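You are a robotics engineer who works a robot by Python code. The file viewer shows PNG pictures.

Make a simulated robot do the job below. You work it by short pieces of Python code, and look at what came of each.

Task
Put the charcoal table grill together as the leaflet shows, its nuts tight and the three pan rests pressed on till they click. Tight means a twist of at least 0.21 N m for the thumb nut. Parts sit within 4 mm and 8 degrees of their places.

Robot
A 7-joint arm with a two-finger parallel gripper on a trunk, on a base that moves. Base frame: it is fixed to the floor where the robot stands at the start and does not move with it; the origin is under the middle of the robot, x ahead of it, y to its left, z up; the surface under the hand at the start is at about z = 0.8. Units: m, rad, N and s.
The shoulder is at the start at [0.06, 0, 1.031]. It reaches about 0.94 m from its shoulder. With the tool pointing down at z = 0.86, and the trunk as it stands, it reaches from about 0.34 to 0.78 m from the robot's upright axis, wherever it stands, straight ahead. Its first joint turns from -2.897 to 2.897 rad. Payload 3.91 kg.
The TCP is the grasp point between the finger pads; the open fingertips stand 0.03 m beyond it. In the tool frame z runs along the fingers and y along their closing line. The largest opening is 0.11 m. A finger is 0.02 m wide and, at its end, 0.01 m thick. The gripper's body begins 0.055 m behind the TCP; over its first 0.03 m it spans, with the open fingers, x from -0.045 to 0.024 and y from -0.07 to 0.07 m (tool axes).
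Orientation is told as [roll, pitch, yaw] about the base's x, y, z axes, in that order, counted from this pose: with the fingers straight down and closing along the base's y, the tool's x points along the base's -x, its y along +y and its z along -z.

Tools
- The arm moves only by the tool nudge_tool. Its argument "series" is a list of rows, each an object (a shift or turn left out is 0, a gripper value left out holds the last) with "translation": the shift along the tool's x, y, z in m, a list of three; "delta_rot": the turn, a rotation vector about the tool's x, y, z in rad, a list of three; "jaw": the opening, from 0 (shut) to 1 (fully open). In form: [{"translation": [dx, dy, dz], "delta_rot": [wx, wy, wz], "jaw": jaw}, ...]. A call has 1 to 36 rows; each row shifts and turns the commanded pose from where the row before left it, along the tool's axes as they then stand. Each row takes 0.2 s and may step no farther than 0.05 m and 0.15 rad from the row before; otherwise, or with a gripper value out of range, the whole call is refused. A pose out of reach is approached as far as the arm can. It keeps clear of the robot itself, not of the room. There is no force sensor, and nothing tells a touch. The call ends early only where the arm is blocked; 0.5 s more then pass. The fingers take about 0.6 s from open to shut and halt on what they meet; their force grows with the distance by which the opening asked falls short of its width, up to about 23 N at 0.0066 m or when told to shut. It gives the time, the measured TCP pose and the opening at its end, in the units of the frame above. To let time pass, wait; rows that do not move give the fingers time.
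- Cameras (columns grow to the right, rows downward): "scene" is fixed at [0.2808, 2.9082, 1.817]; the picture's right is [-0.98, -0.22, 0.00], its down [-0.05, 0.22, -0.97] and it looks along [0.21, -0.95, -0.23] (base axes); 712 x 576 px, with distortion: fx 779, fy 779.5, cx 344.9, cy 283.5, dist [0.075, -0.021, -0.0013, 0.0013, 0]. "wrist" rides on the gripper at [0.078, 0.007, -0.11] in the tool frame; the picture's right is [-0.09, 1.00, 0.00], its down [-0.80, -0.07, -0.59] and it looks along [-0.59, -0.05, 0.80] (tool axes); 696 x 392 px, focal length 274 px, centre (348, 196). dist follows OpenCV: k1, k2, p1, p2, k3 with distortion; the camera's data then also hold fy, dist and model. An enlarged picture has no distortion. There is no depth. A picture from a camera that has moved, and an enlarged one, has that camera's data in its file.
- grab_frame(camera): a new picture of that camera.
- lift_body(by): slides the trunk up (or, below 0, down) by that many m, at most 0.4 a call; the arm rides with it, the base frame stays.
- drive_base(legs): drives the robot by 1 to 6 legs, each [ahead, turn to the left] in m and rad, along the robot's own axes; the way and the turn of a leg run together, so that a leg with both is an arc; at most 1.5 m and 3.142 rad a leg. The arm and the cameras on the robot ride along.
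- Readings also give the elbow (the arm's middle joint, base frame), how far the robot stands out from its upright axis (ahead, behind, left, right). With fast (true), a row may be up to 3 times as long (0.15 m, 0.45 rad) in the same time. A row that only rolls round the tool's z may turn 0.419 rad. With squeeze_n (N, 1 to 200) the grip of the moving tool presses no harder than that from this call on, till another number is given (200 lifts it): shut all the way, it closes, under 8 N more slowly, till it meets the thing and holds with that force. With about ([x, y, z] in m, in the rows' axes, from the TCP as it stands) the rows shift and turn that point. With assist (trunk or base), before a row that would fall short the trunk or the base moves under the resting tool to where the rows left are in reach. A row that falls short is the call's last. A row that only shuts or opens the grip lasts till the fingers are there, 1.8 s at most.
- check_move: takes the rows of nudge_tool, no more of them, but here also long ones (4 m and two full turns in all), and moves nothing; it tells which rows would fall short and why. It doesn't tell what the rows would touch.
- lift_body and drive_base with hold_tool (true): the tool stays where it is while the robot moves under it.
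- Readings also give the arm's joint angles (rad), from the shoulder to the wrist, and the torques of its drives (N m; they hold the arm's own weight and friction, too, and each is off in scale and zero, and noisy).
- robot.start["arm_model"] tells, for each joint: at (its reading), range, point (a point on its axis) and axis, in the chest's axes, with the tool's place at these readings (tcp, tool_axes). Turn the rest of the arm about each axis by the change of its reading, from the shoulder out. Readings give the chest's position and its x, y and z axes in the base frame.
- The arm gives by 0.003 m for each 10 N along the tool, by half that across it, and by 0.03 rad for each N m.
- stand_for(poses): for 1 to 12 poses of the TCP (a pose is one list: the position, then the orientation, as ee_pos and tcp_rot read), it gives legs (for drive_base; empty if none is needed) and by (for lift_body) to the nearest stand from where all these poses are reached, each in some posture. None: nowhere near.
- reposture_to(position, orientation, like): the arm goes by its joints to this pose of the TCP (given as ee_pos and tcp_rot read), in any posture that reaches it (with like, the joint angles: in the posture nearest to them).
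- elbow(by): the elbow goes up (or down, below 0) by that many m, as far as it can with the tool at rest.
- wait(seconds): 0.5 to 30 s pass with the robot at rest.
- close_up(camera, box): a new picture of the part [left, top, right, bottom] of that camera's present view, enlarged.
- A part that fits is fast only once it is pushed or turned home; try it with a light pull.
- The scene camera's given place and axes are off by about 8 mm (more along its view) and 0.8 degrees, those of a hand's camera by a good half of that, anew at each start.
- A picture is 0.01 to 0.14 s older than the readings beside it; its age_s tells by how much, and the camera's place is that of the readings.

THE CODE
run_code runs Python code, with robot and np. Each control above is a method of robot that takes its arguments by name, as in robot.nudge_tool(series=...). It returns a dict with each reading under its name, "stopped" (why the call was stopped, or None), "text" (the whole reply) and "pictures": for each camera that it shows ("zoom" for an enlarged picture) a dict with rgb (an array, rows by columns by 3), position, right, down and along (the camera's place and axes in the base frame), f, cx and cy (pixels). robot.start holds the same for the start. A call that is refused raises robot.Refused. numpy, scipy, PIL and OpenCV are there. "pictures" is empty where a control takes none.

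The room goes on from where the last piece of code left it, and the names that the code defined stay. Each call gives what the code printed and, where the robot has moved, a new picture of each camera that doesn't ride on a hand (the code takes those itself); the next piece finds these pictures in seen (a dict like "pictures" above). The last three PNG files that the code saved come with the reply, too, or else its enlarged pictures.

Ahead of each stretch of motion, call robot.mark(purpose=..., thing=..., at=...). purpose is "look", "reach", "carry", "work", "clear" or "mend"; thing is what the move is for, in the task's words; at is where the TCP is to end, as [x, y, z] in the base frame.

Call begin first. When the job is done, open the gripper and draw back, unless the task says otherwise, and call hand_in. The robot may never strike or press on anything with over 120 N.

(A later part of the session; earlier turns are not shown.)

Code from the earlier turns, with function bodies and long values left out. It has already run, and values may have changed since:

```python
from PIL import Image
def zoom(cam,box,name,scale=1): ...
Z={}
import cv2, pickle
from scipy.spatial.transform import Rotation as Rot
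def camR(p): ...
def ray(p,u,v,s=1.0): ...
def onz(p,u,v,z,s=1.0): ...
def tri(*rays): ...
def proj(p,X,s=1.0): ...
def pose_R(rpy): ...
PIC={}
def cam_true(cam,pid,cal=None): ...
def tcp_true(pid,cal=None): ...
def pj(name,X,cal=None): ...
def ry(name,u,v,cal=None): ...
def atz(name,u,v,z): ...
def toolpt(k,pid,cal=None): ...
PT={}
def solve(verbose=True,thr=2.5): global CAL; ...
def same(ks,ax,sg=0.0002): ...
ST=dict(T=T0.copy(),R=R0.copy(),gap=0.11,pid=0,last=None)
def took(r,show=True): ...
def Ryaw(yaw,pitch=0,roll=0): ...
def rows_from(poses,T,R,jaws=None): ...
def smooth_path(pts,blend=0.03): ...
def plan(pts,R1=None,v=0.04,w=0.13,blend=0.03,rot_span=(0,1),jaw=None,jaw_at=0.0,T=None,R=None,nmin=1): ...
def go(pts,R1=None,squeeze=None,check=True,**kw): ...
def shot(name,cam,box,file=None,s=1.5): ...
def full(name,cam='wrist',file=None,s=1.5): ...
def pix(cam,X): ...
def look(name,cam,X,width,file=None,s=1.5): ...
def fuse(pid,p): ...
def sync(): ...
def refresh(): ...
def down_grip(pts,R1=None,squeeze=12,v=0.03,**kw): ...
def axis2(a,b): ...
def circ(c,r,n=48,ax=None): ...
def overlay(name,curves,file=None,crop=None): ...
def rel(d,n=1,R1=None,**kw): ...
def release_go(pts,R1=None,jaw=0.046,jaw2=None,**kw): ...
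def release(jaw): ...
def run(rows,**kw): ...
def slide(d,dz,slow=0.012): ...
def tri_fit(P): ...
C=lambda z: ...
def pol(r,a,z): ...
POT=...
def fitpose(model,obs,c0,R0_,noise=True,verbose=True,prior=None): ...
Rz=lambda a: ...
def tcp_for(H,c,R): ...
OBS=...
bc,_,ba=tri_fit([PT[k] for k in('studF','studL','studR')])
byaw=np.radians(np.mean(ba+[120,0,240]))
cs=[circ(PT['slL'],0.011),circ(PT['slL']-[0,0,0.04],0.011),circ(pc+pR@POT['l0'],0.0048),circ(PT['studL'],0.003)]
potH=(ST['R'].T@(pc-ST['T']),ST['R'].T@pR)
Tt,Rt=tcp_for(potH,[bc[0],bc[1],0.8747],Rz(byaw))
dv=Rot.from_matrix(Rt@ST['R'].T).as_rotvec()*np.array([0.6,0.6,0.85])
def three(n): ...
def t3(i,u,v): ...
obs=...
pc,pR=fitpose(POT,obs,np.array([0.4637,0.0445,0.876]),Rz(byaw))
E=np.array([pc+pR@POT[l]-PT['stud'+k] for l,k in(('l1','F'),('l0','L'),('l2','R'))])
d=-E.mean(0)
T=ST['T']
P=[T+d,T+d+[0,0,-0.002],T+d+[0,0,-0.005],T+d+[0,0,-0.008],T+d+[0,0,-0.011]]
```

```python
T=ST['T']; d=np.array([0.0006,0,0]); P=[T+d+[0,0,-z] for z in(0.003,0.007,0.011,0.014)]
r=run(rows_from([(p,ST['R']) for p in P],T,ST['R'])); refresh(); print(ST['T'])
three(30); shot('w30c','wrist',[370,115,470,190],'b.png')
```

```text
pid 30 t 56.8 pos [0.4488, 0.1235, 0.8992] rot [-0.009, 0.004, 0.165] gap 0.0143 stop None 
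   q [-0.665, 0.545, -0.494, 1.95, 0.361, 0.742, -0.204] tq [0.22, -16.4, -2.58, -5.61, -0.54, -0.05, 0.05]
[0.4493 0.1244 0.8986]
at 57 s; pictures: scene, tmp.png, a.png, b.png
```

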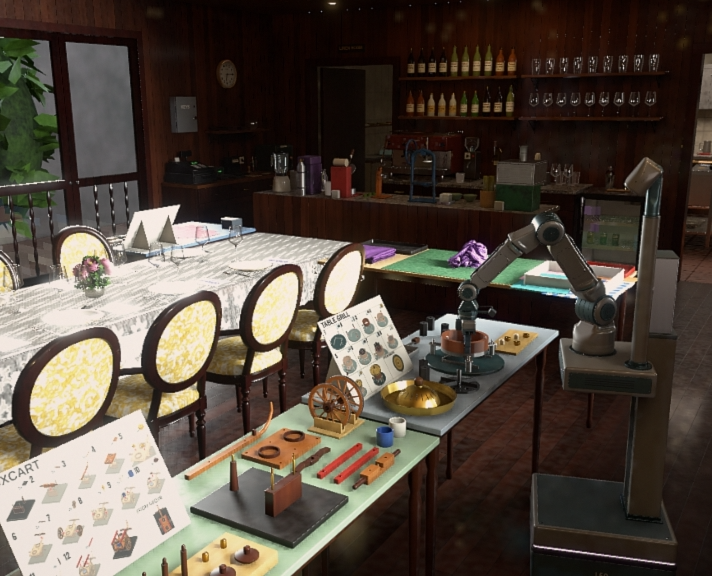

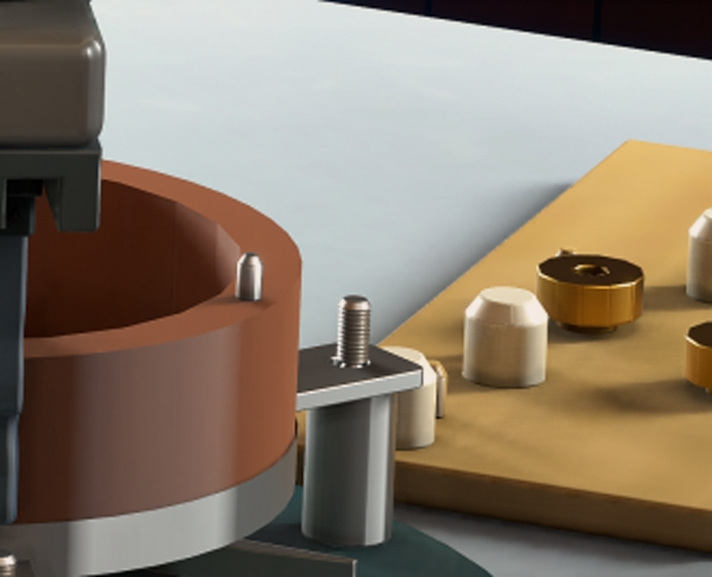

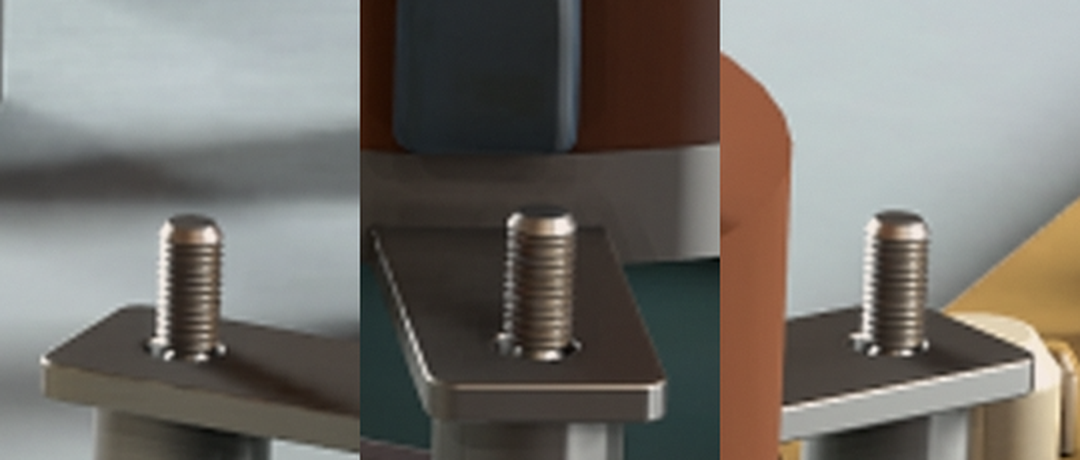

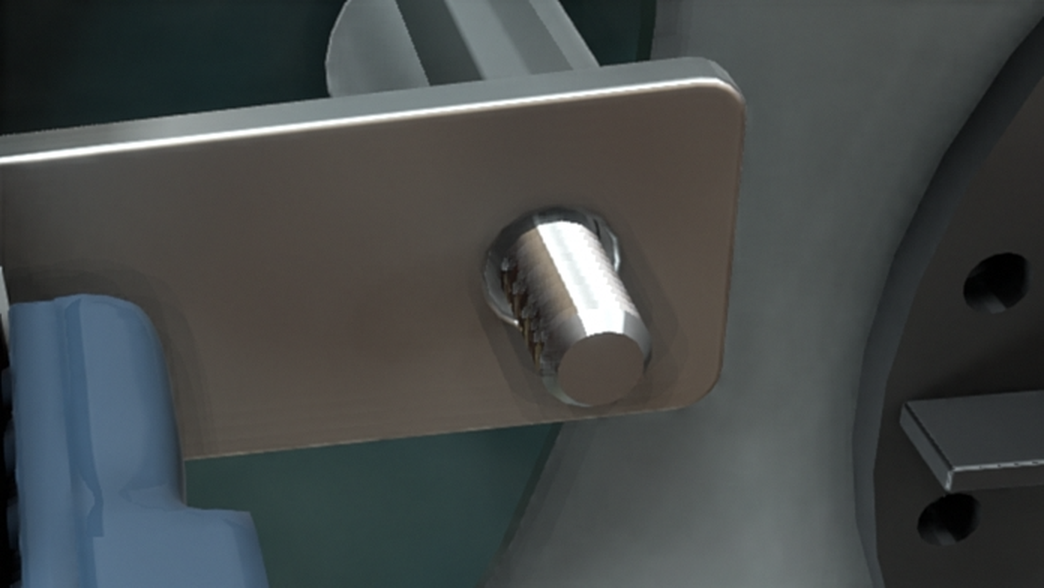

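```python
OBS+=[('w30c','studL',601,369,2)]
sd=solve(False); sync()
def ngon(c,r,a0,n=12): 
    a=a0+np.arange(n+1)*2*np.pi/n; return np.asarray(c)+np.stack([r*np.cos(a),r*np.sin(a),0*a],1)
def topview(name,c,half=0.025,px=500):
    p,cam,pid,s=PIC[name]
    g=(np.arange(px)+0.5)/px*2*half-half
    X=np.stack([c[0]-g[:,None]+0*g[None,:],c[1]-g[None,:]+0*g[:,None],np.full((px,px),c[2])],-1)   # up = +x, left = +y
    uv=(pj(name,X)+0.5)/s-0.5
    return cv2.remap(p['rgb'],uv[...,0].astype(np.float32),uv[...,1].astype(np.float32),cv2.INTER_CUBIC)
def tv2w(c,u,v,half=0.025,px=500): return np.array([c[0]+half-(v+0.5)/px*2*half,c[1]+half-(u+0.5)/px*2*half,c[2]])
a=np.hstack([topview('w2b',PT[k],0.03,400) for k in('nut1','nut2','nut3')]); Image.fromarray(a).save('a.png')
def nutfit(name,c,half=0.02,px=400):
    im=topview(name,c,half,px).astype(float); g=cv2.GaussianBlur(im,(0,0),1.0)
    G=np.sqrt((cv2.Sobel(g,-1,1,0)**2+cv2.Sobel(g,-1,0,1)**2).sum(-1)); G=np.minimum(G,np.percentile(G,97))
    from scipy.ndimage import map_coordinates
    best=None;t=np.linspace(0,1,8,endpoint=False)[:,None,None]
    for a0 in np.radians(np.arange(0,30,1.0)):
      for r in np.arange(0.0130,0.0145,0.0002):
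        V=ngon([0,0,0],r,a0)[:,:2]; S=(V[:-1]*(1-t)+V[1:]*t).reshape(-1,2)
        for dx in np.arange(-0.001,0.0011,0.0002):
          for dy in np.arange(-0.001,0.0011,0.0002):
            sc=map_coordinates(G,[(half-S[:,0]-dx)/(2*half)*px-0.5,(half-S[:,1]-dy)/(2*half)*px-0.5],order=1).mean()
            if best is None or sc>best[0]: best=(sc,np.degrees(a0),r,dx,dy)
    return np.round(best,4)
for k in('nut1','nut2','nut3'): print(k,PT[k],nutfit('w2b',PT[k]))
print(atz('w2b',404,423,0.823),atz('w2b',598,459,0.823),atz('w2b',783,491,0.823))
```

```text
nut1 [ 0.2361 -0.2889  0.8267] [121.3396   4.       0.0136   0.0002  -0.0002]
nut2 [ 0.3105 -0.2256  0.8267] [119.6281  22.       0.0136   0.       0.    ]
nut3 [ 0.2719 -0.1769  0.8266] [124.6483  11.       0.0136  -0.0002   0.    ]
[ 0.3167 -0.2469  0.823 ] [ 0.333  -0.1937  0.823 ] [ 0.3486 -0.1404  0.823 ]
at 57 s; pictures: a.png
```

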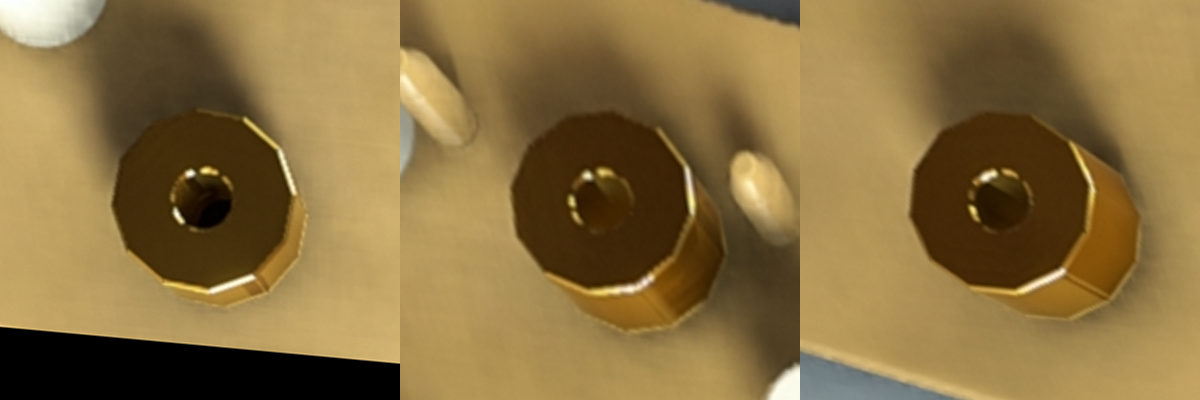

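```python
robot.mark(purpose='clear',thing='fire pot',at=[float(a) for a in ST['T']])
release(0.044); refresh()
s=PT['nut3']; T=ST['T']; yawn=np.radians(86)
robot.mark(purpose='reach',thing='first thumb nut',at=[s[0],s[1],0.846])
r=go([[T[0],T[1],0.975],[s[0]+0.01,s[1]+0.02,0.965],[s[0],s[1],0.88]],Ryaw(yawn),blend=0.04,v=0.045,rot_span=(0.15,0.95),w=0.145); refresh(); print(ST['T'])
three(32); look('w32a','wrist',s,174); look('s32a','scene',s+[0,0,0.015],44)
```

```text
pid 31 t 57.3 pos [0.4488, 0.124, 0.899] rot [-0.004, 0.004, 0.166] gap 0.0441 stop None 
   q [-0.661, 0.545, -0.49, 1.95, 0.365, 0.742, -0.208] tq [0.5, -15.95, -2.67, -5.91, 0.03, 0.15, 0.06]
pid 32 t 61.3 pos [0.2738, -0.1758, 0.878] rot [0.003, 0.004, 1.503] gap 0.0441 stop None 
   q [0.098, 0.325, -0.522, 2.419, 0.353, 0.463, -2.417] tq [0.3, -10.49, -1.1, -4.22, 0.02, 0.01, 0.08]
[ 0.2735 -0.176   0.8789]
at 61 s; pictures: scene, a.png, w32a.png, s32a.png
```

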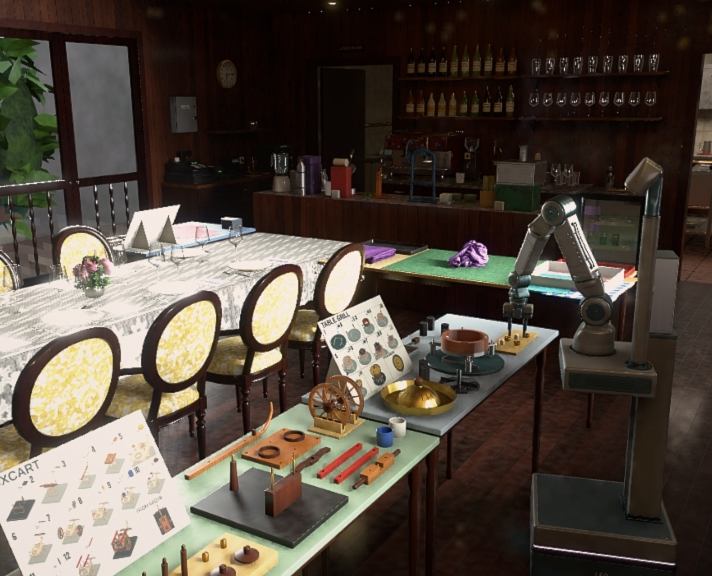

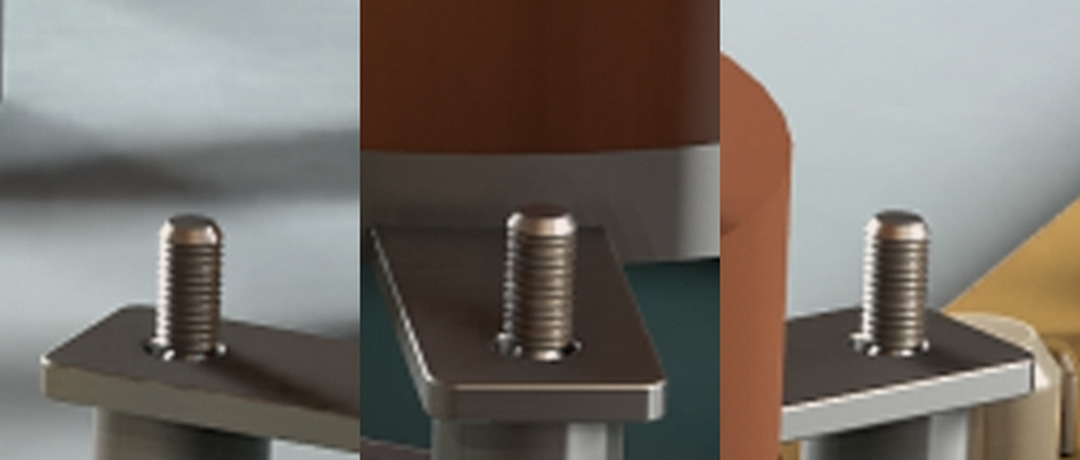

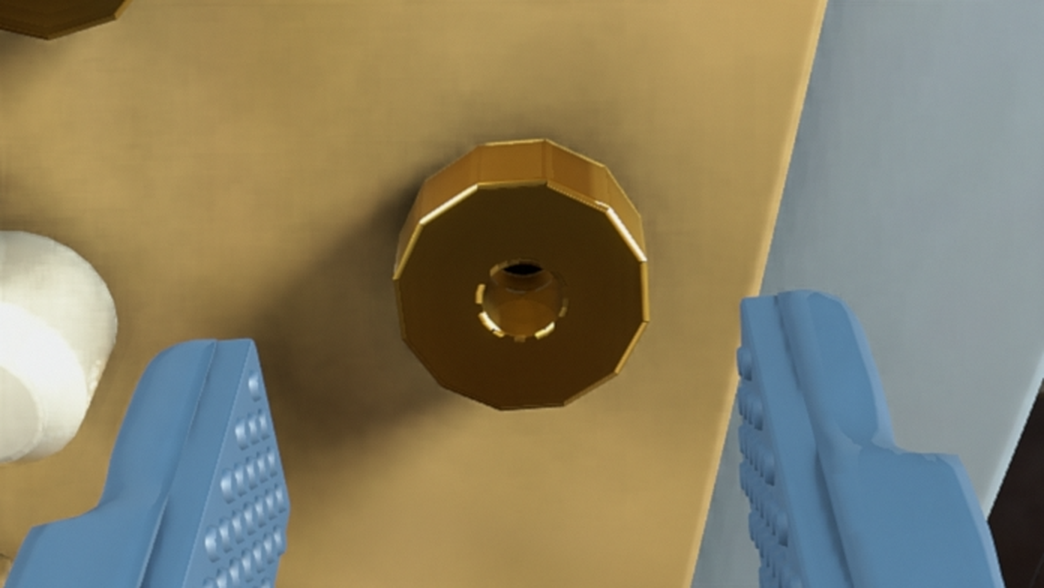

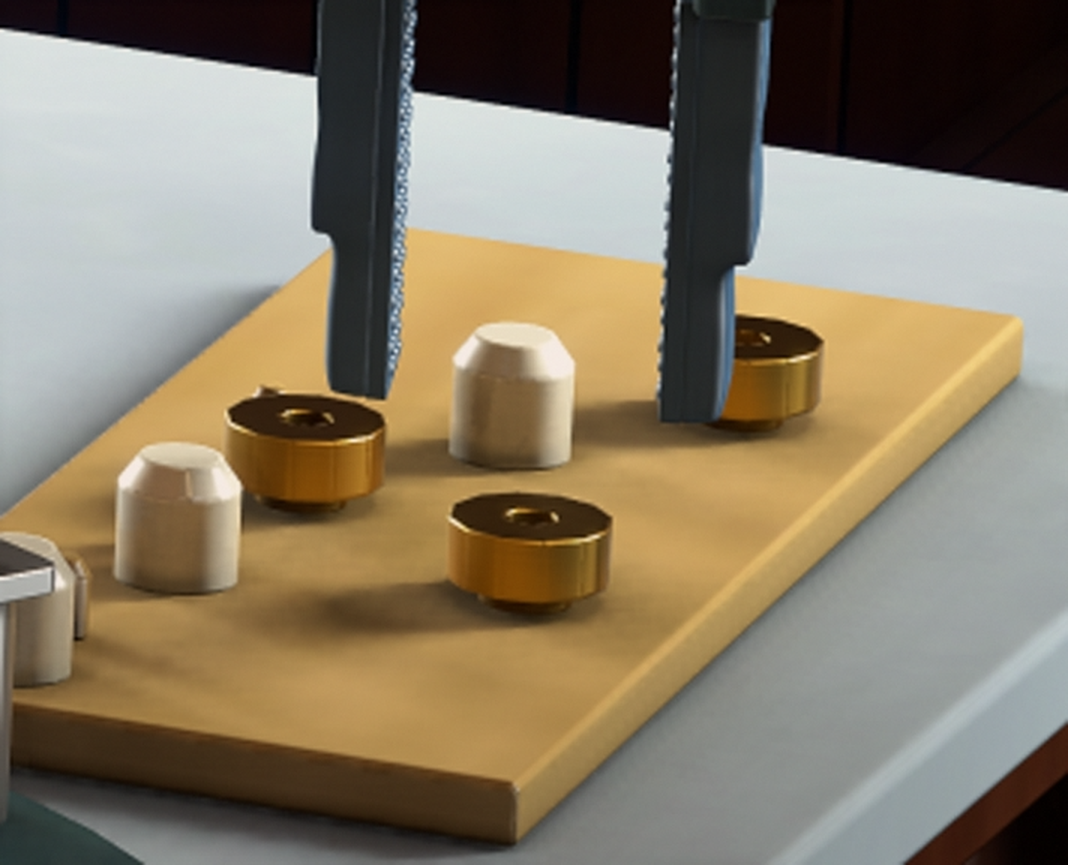

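```python
OBS+=[('w32a','nut3',522,299,2),('s32a','nut3',531,516,2),('w32a','fLn',254,338,3),('w32a','fRn',741,298,3),('s32a','nut2',306,417,2)]
import time; t0=time.time(); sd=solve(); sync(); s=PT['nut3']; print(s,ST['T'],time.time()-t0)
r=down_grip([[s[0],s[1],0.8457]],Ryaw(yawn),nmin=4,v=0.02,squeeze=200); print(ST['T'])
look('w33a','wrist',s,150); look('s33a','scene',s+[0,0,0.015],44)
```

```text
scene [ 0.001  -0.0087 -0.0121 -0.0089 -0.0042  0.002 ] sd [0.0031 0.0032 0.0033 0.001  0.001  0.001 ]
wrist [0.0031 0.0026 0.004  0.0024 0.0048 0.0071] sd [0.0002 0.0002 0.0003 0.0014 0.001  0.0009]
rms 0.5851135951274321
[ 0.2718 -0.1767  0.8267] [ 0.2735 -0.1764  0.8787] 7.0565807819366455
pid 33 t 62.9 pos [0.2712, -0.1766, 0.8459] rot [0.003, 0.003, 1.503] gap 0.0257 stop None 
   q [0.199, 0.408, -0.417, 2.435, 0.45, 0.365, -2.513] tq [0.55, -11.88, -1.28, -3.71, 0.07, -0.02, 0.09]
[ 0.2715 -0.1764  0.8464]
at 63 s; pictures: scene, w33a.png, s33a.png
```

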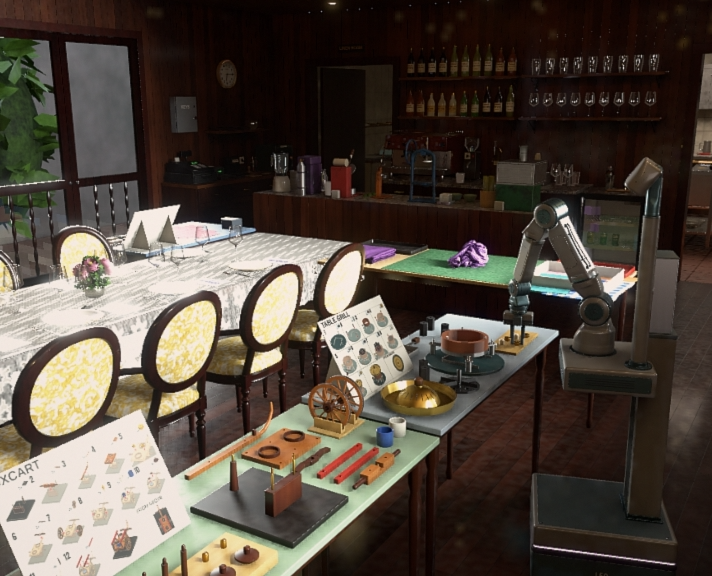

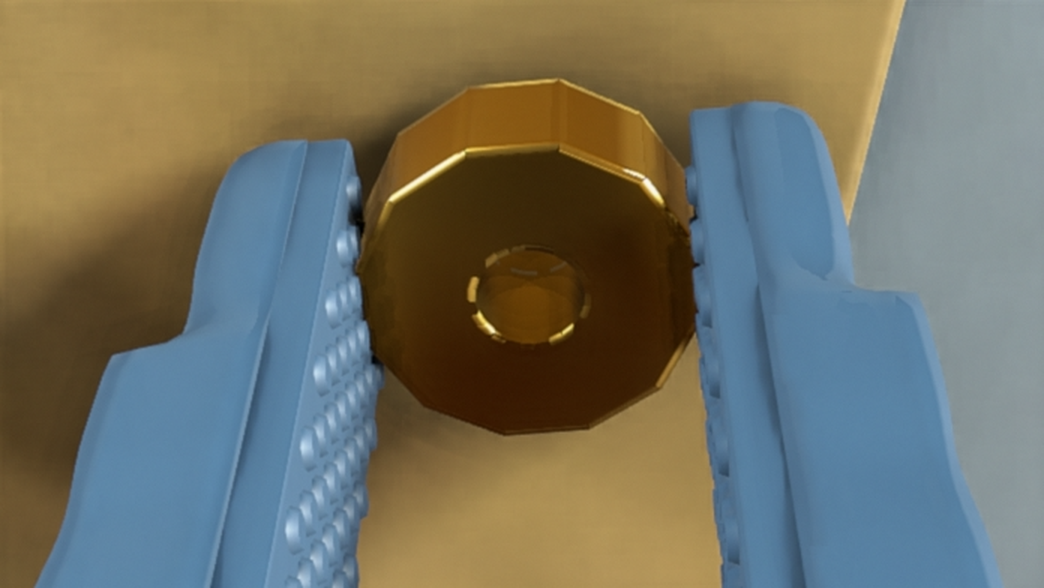

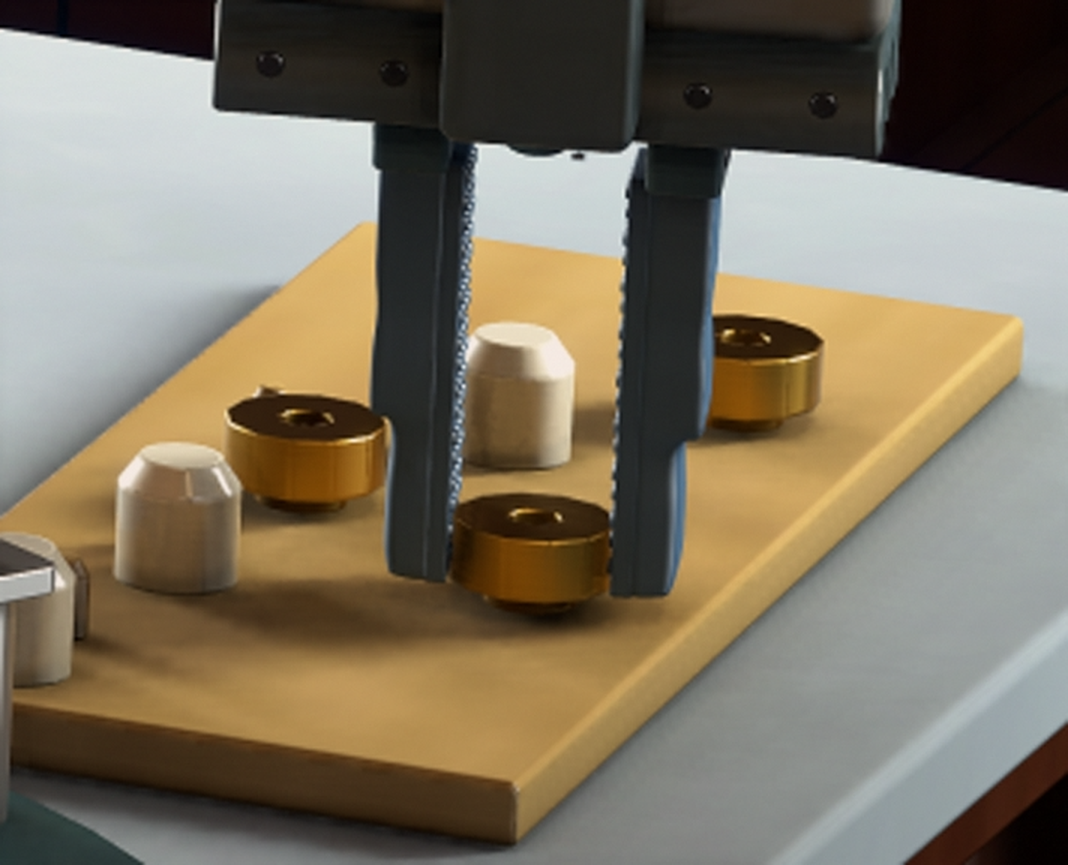

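```python
def intool(name,u,v,zt):
    o,d=ry(name,u,v); T,R=tcp_true(PIC[name][2]); o=R.T@(o-T); d=R.T@d; return o+d*(zt-o[2])/d[2]
nutH=intool('w33a',529,295,ST['T'][2]-PT['nut3'][2]); print(nutH)
f=PT['studL']; T=ST['T']; Rn=Ryaw(np.radians(167))
Tt=np.array([f[0],f[1],f[2]+0.005+0.0157])-Rn@nutH; print(Tt)
robot.mark(purpose='carry',thing='first thumb nut to the left stud',at=[float(a) for a in Tt])
r=go([[T[0],T[1],0.975],[Tt[0],Tt[1],0.975],Tt],Rn,blend=0.035,v=0.045,rot_span=(0.08,0.92),w=0.145); refresh(); print(ST['T'])
look('w34a','wrist',f+[0,0,-0.008],174); look('s34a','scene',f+[0,0,0.005],36)
```

```text
[ 0.0001 -0.0001  0.0197]
[0.4381 0.1716 0.9133]
pid 34 t 66.4 pos [0.4376, 0.1708, 0.9136] rot [-0.002, 0.001, 2.913] gap 0.0257 stop None 
   q [-0.438, 0.473, -0.084, 1.937, 0.058, 0.731, -2.594] tq [0.51, -17.11, -0.42, -6.21, 0.02, 0.06, 0.1]
[0.4377 0.1709 0.9131]
at 66 s; pictures: scene, w34a.png, s34a.png
```

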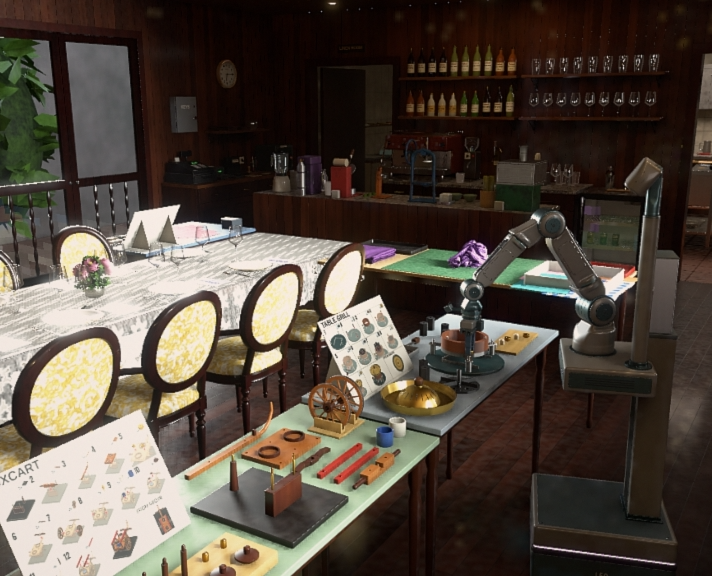

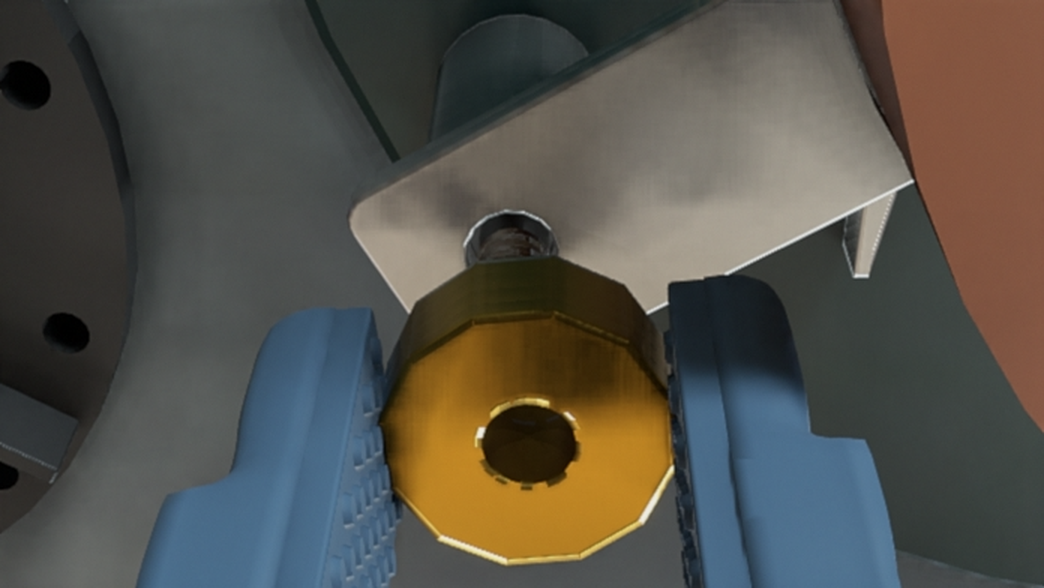

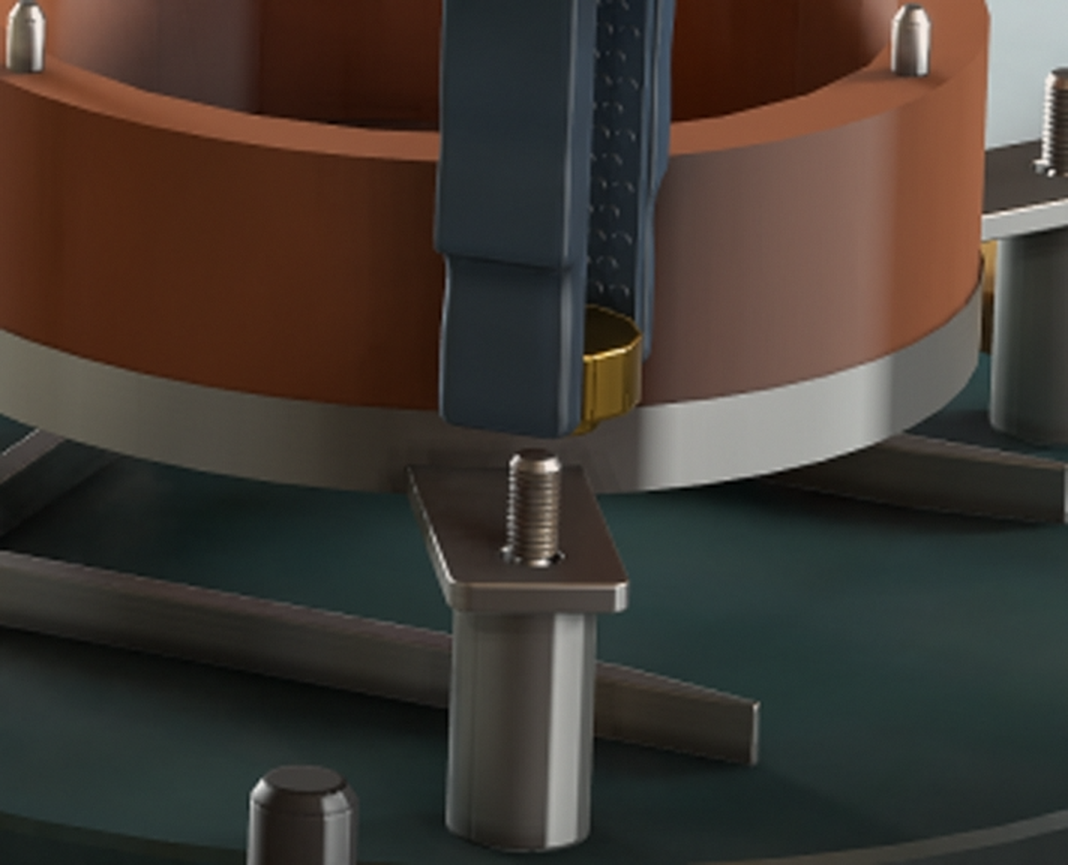

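```python
h=atz('w34a',511,250,0.8557); nH=intool('w34a',528,443,nutH[2]); n=ST['T']+ST['R']@nH
print('hole',h,'nut',n,nH,'stud',f)
print('lug hole earlier',atz('w30c',553,268,0.8557),atz('w30c',601,369,0.8729))
print(axis2(('w34a',511,250),('s34a',533.5,556)), axis2(('w34a',528,443),('s34a',553.5,380)))
fr=[[toolpt(k,34) for k in ('fLn','fLf')],[toolpt(k,34) for k in ('fRn','fRf')],[ST['T']+ST['R']@np.array([x,-0.0128-0.008,0.03]) for x in(-0.01,0.01)]]
overlay('s34a',[circ(n,0.0137),circ(n-[0,0,0.01],0.0137),circ(f,0.003)]+fr,'a.png')
overlay('w34a',[circ(n,0.0137),circ(n-[0,0,0.01],0.0137),circ(h,0.005),circ(np.r_[f[:2],0.8557],0.005)]+fr,'b.png')
```

```text
hole [0.439  0.1729 0.8557] nut [0.4377 0.1709 0.8934] [-0.     -0.0001  0.0197] stud [0.4383 0.1717 0.8728]
lug hole earlier [0.439  0.1723 0.8557] [0.4382 0.1716 0.8729]
(array([0.438 , 0.1734, 0.8534]), array([0.438 , 0.1734, 0.857 ])) (array([0.436 , 0.1716, 0.8906]), array([0.436 , 0.1716, 0.8853]))
at 66 s; pictures: a.png, b.png
```

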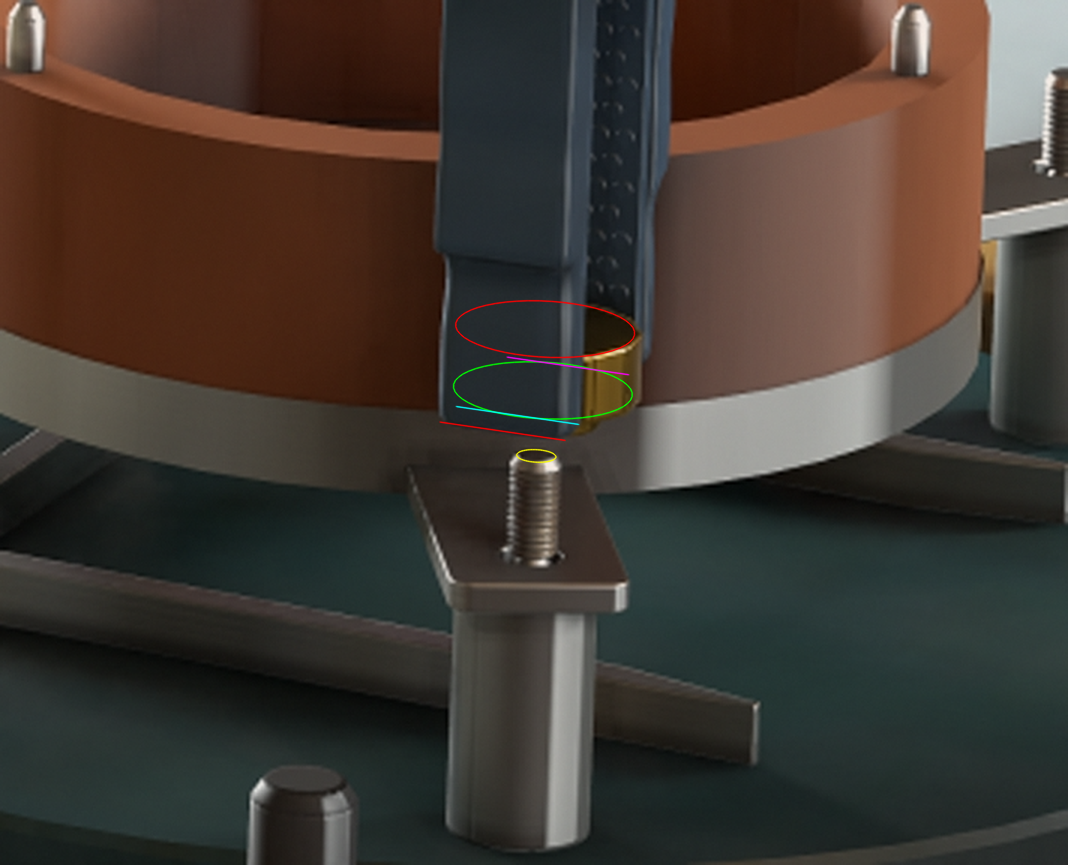

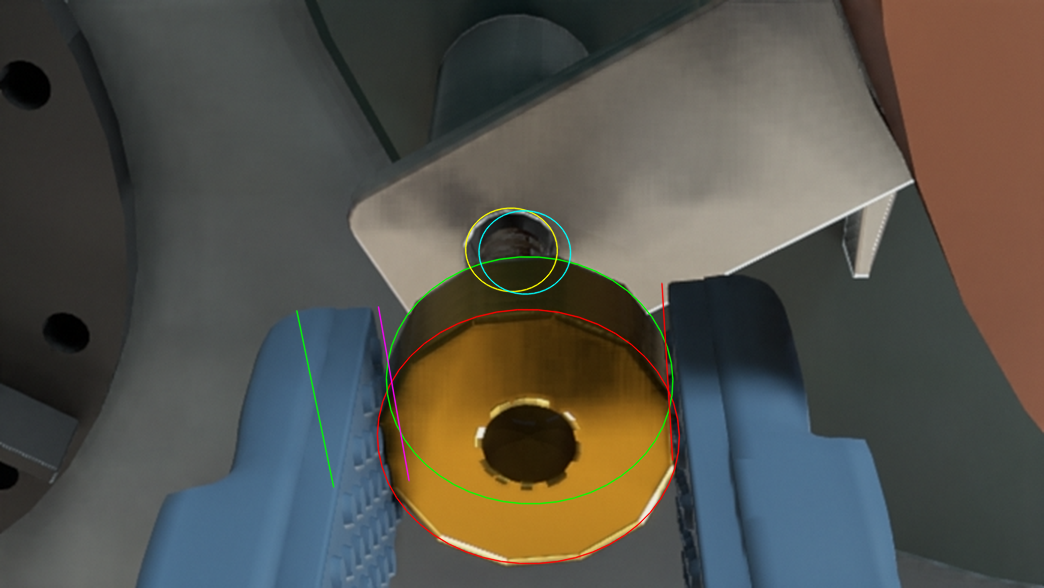

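```python
r=rel([0.0016,0.0015,-0.003],2); refresh(); print(ST['T'])
look('w35a','wrist',f+[0,0,-0.008],174); look('s35a','scene',f+[0,0,0.005],36)
def nutov(k,f,zl=0.857):
    n=ST['T']+ST['R']@nutH
    overlay('s%da'%k,[circ(n,0.0137),circ(n-[0,0,0.01],0.0137),circ(f,0.003)],'a.png')
    overlay('w%da'%k,[circ(n,0.0137),circ(np.r_[n[:2],zl],0.005),circ(np.r_[n[:2],0.8115],0.011)],'b.png'); print('nut',n,'stud',f)
nutov(35,f)
```

```text
pid 35 t 67.2 pos [0.4406, 0.1721, 0.9096] rot [-0.002, 0.001, 2.913] gap 0.0257 stop None 
   q [-0.44, 0.483, -0.082, 1.929, 0.058, 0.728, -2.59] tq [0.71, -17.13, -0.31, -6.16, 0.11, -0.05, 0.04]
[0.4401 0.1728 0.9098]
nut [0.4402 0.1729 0.8901] stud [0.4383 0.1717 0.8728]
at 67 s; pictures: scene, s35a.png, a.png, b.png
```

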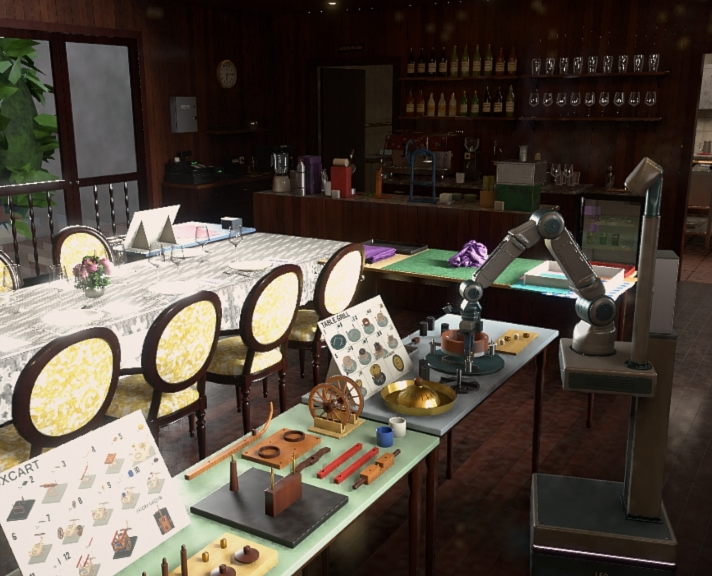

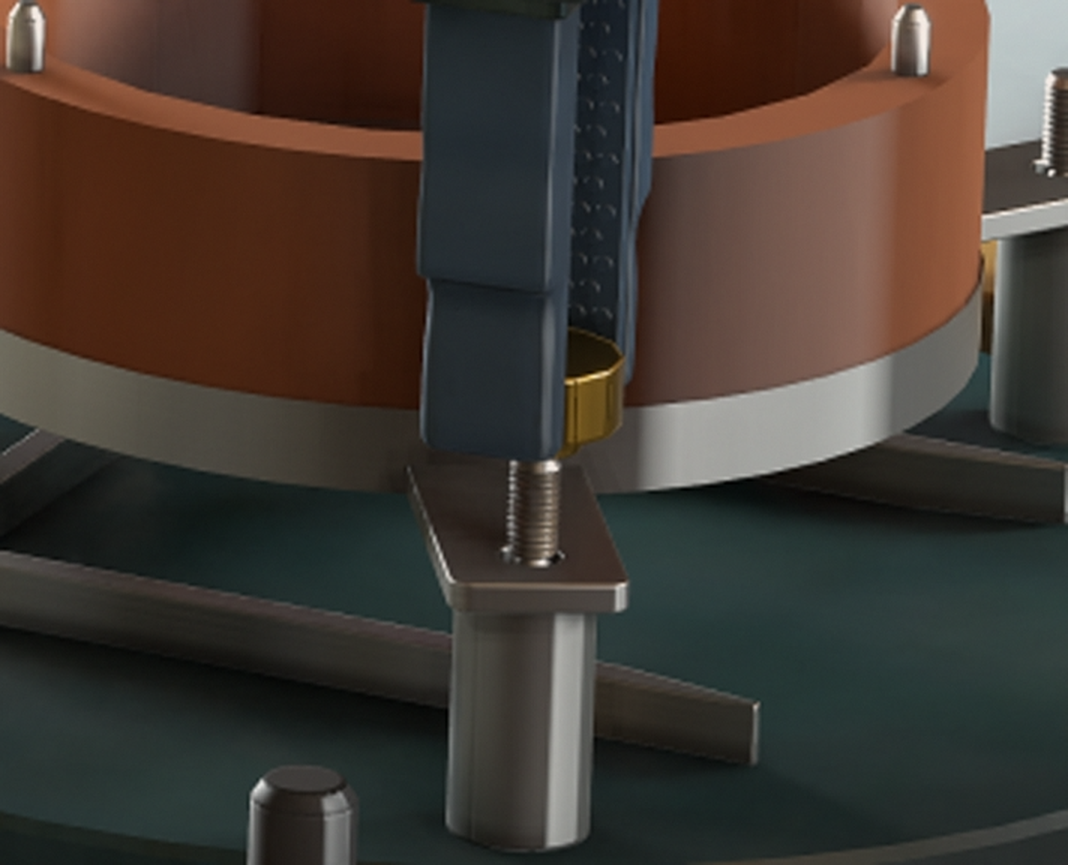

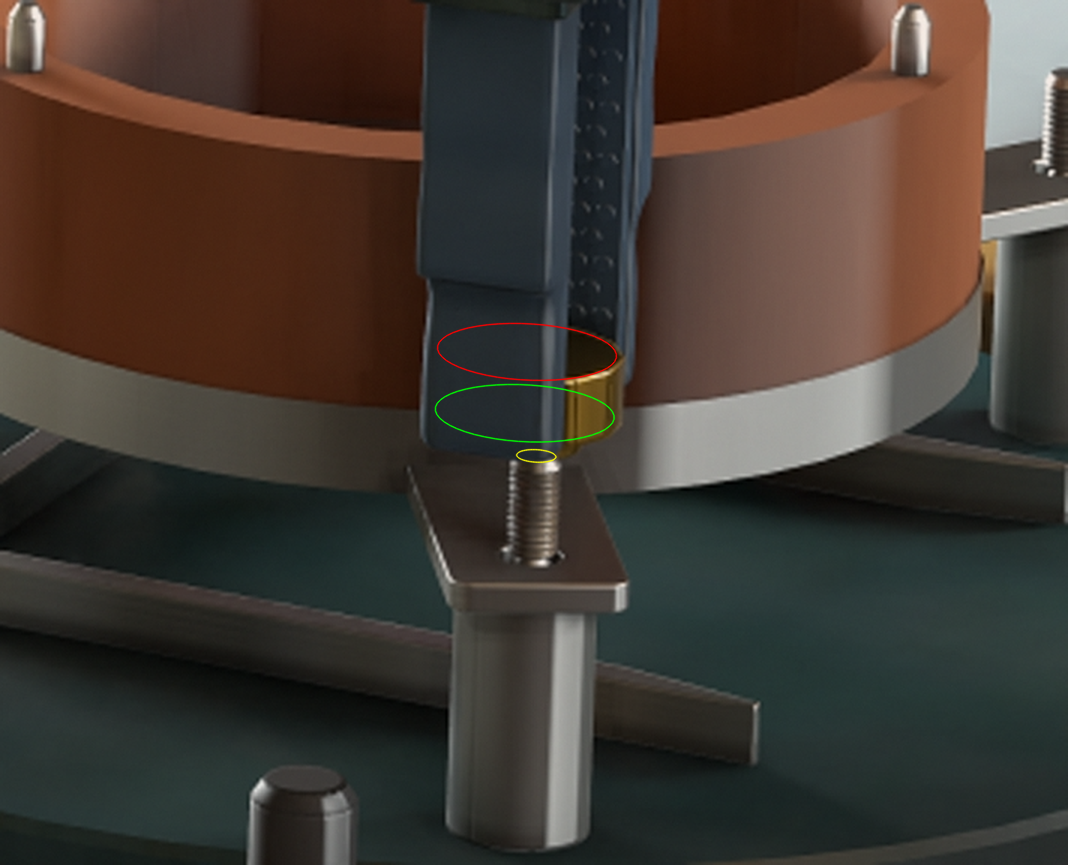

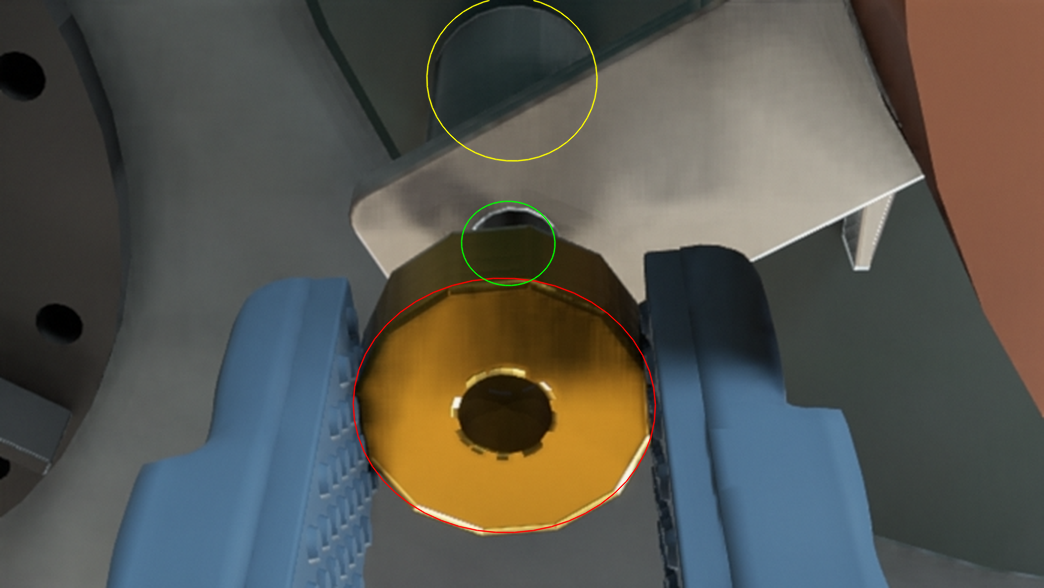

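```python
T=ST['T']; d=np.array([-0.0004,-0.0003,0]); P=[T+d+[0,0,-z] for z in(0.001,0.003,0.0045)]
r=run(rows_from([(p,ST['R']) for p in P],T,ST['R'])); refresh(); print(ST['T'])
look('w36a','wrist',f+[0,0,-0.008],174); look('s36a','scene',f+[0,0,0.005],36); print(r['text'])
```

```text
pid 36 t 68.2 pos [0.4385, 0.1701, 0.9058] rot [-0.002, 0.001, 2.913] gap 0.0257 stop None 
   q [-0.436, 0.49, -0.08, 1.934, 0.059, 0.717, -2.592] tq [0.82, -17.19, -0.47, -6.18, 0.06, 0.03, 0.04]
[0.4393 0.1706 0.9062]
clock: 68.2
ee_pos: [0.4385, 0.1701, 0.9058]
tcp_rot: [-0.002, 0.001, 2.913]
finger_gap: 0.0257
joint angles: [-0.436, 0.49, -0.08, 1.934, 0.059, 0.717, -2.592]
joint torques: [0.82, -17.19, -0.47, -6.18, 0.06, 0.03, 0.04]
elbow: [0.1931, 0.085, 1.345]
joints allow a turn about the tool's z of: [6.283, -1.396]
trunk travel left (down, up): [-0.477, 0.133]
robot x, y, heading: [-0.0629, -0.0033, -0.001]
stands out: [0.6, 0.25, 0.258, 0.258]
chest position: [-0.0601, 0.0016, 1.0308]
chest axes: [[1.0, 0.0, -0.0001], [0.0, 1.0, -0.0002], [0.0001, 0.0002, 1.0]]
at 68 s; pictures: scene, w36a.png, s36a.png
```

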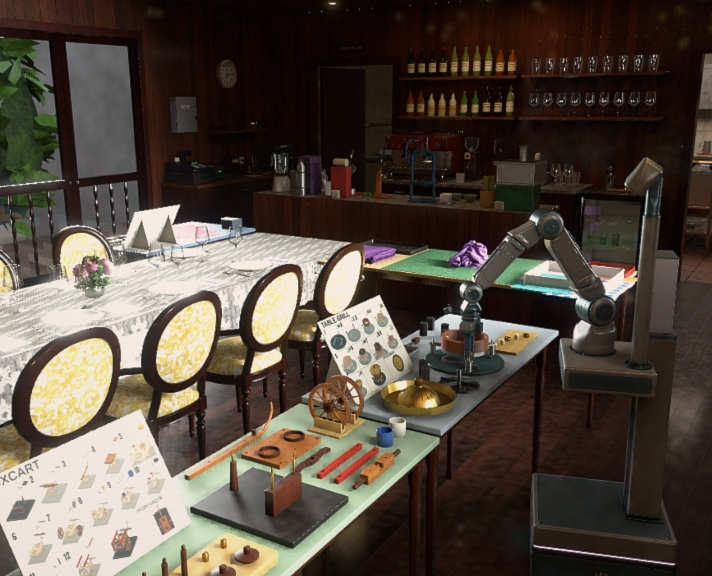

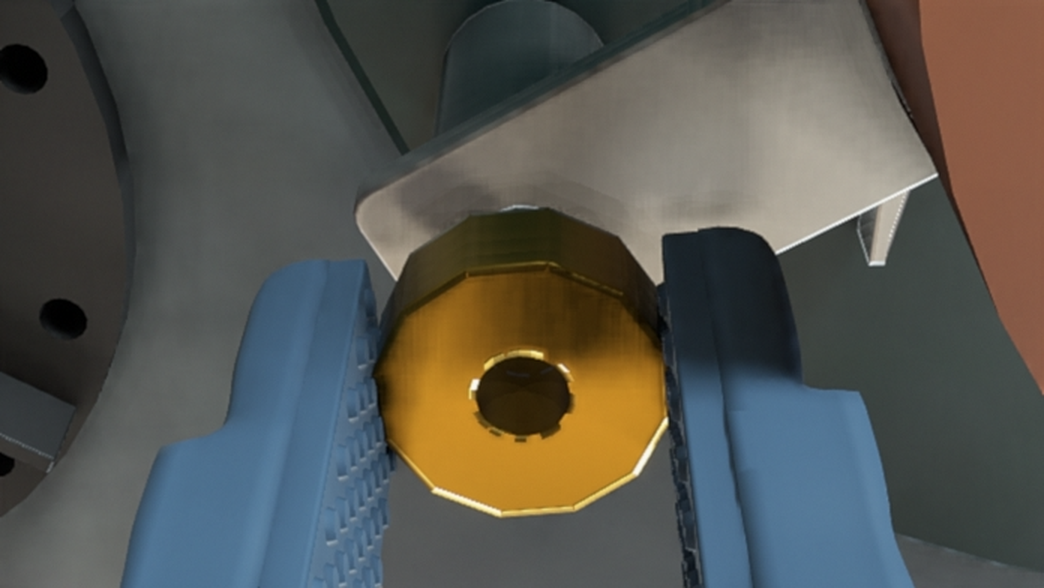

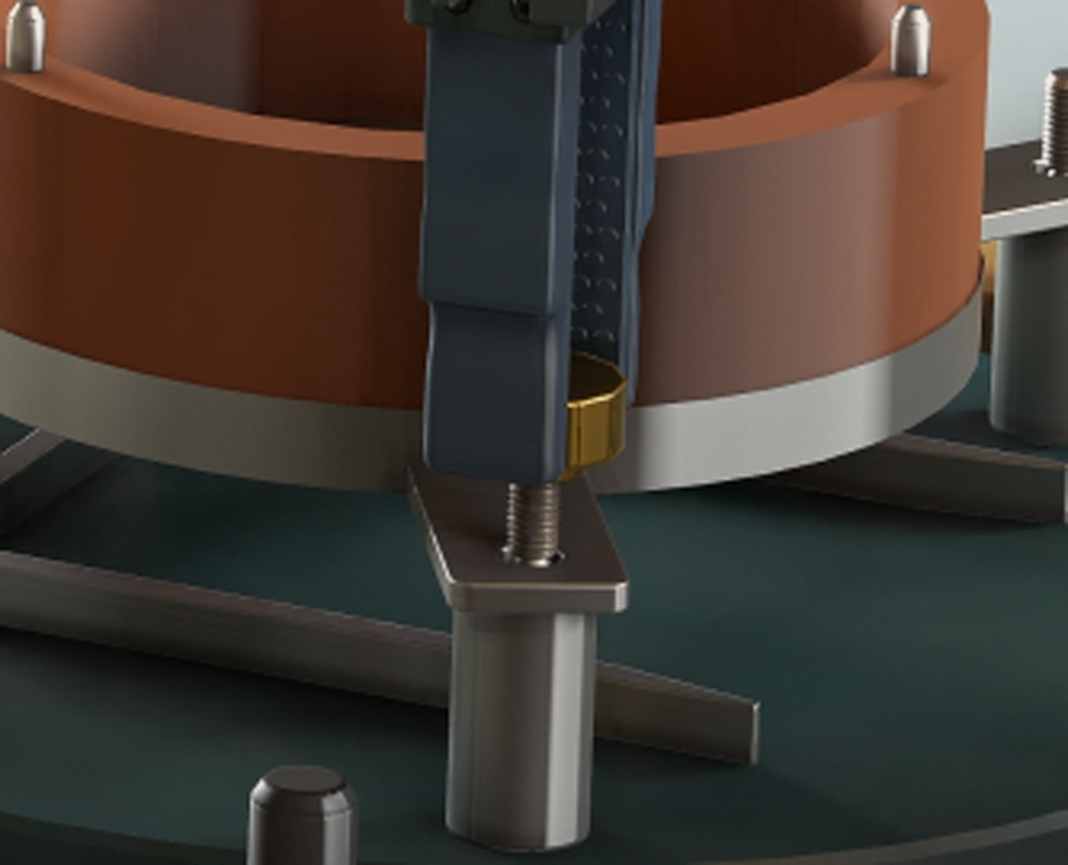

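```python
def turn_rows(ang,feed=0.0,step=0.41):
    n=int(np.ceil(abs(ang)/step+0.6)); w=np.ones(n); 
    if n>3: w[0]=w[-1]=0.7
    w/=w.sum()
    return [{'translation':[0,0,float(feed*k)],'delta_rot':[0,0,float(ang*k)]} for k in w]
robot.mark(purpose='work',thing='screw the left thumb nut down',at=[f[0],f[1],0.892])
rows=[{'translation':[0,0,0.0015]}]+turn_rows(np.radians(315),0.0015)
print(robot.check_move(series=rows)['text'])
r=run(rows); refresh(); print(ST['T']); print(r['text'])
look('w37a','wrist',f+[0,0,-0.008],174); look('s37a','scene',f+[0,0,0.005],36)
```

```text
every row is in reach
pid 37 t 71.9 pos [0.438, 0.1718, 0.9037] rot [0.001, 0.0, -2.584] gap 0.0252 stop None 
   q [-1.26, 0.981, -1.3, 1.934, 1.068, 1.152, 2.101] tq [0.8, -16.69, -7.93, -5.18, 0.35, -0.64, 0.05]
[0.4383 0.1718 0.9034]
clock: 71.9
ee_pos: [0.438, 0.1718, 0.9037]
tcp_rot: [0.001, 0.0, -2.584]
finger_gap: 0.0252
joint angles: [-1.26, 0.981, -1.3, 1.934, 1.068, 1.152, 2.101]
joint torques: [0.8, -16.69, -7.93, -5.18, 0.35, -0.64, 0.05]
elbow: [0.1329, 0.2958, 1.2333]
joints allow a turn about the tool's z of: [1.047, -6.283]
trunk travel left (down, up): [-0.477, 0.133]
robot x, y, heading: [-0.0629, -0.0033, -0.001]
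stands out: [0.594, 0.25, 0.379, 0.258]
chest position: [-0.0588, 0.0007, 1.0312]
chest axes: [[1.0, 0.0, 0.0001], [0.0, 1.0, 0.0], [-0.0001, 0.0, 1.0]]
at 72 s; pictures: scene, w37a.png, s37a.png
```

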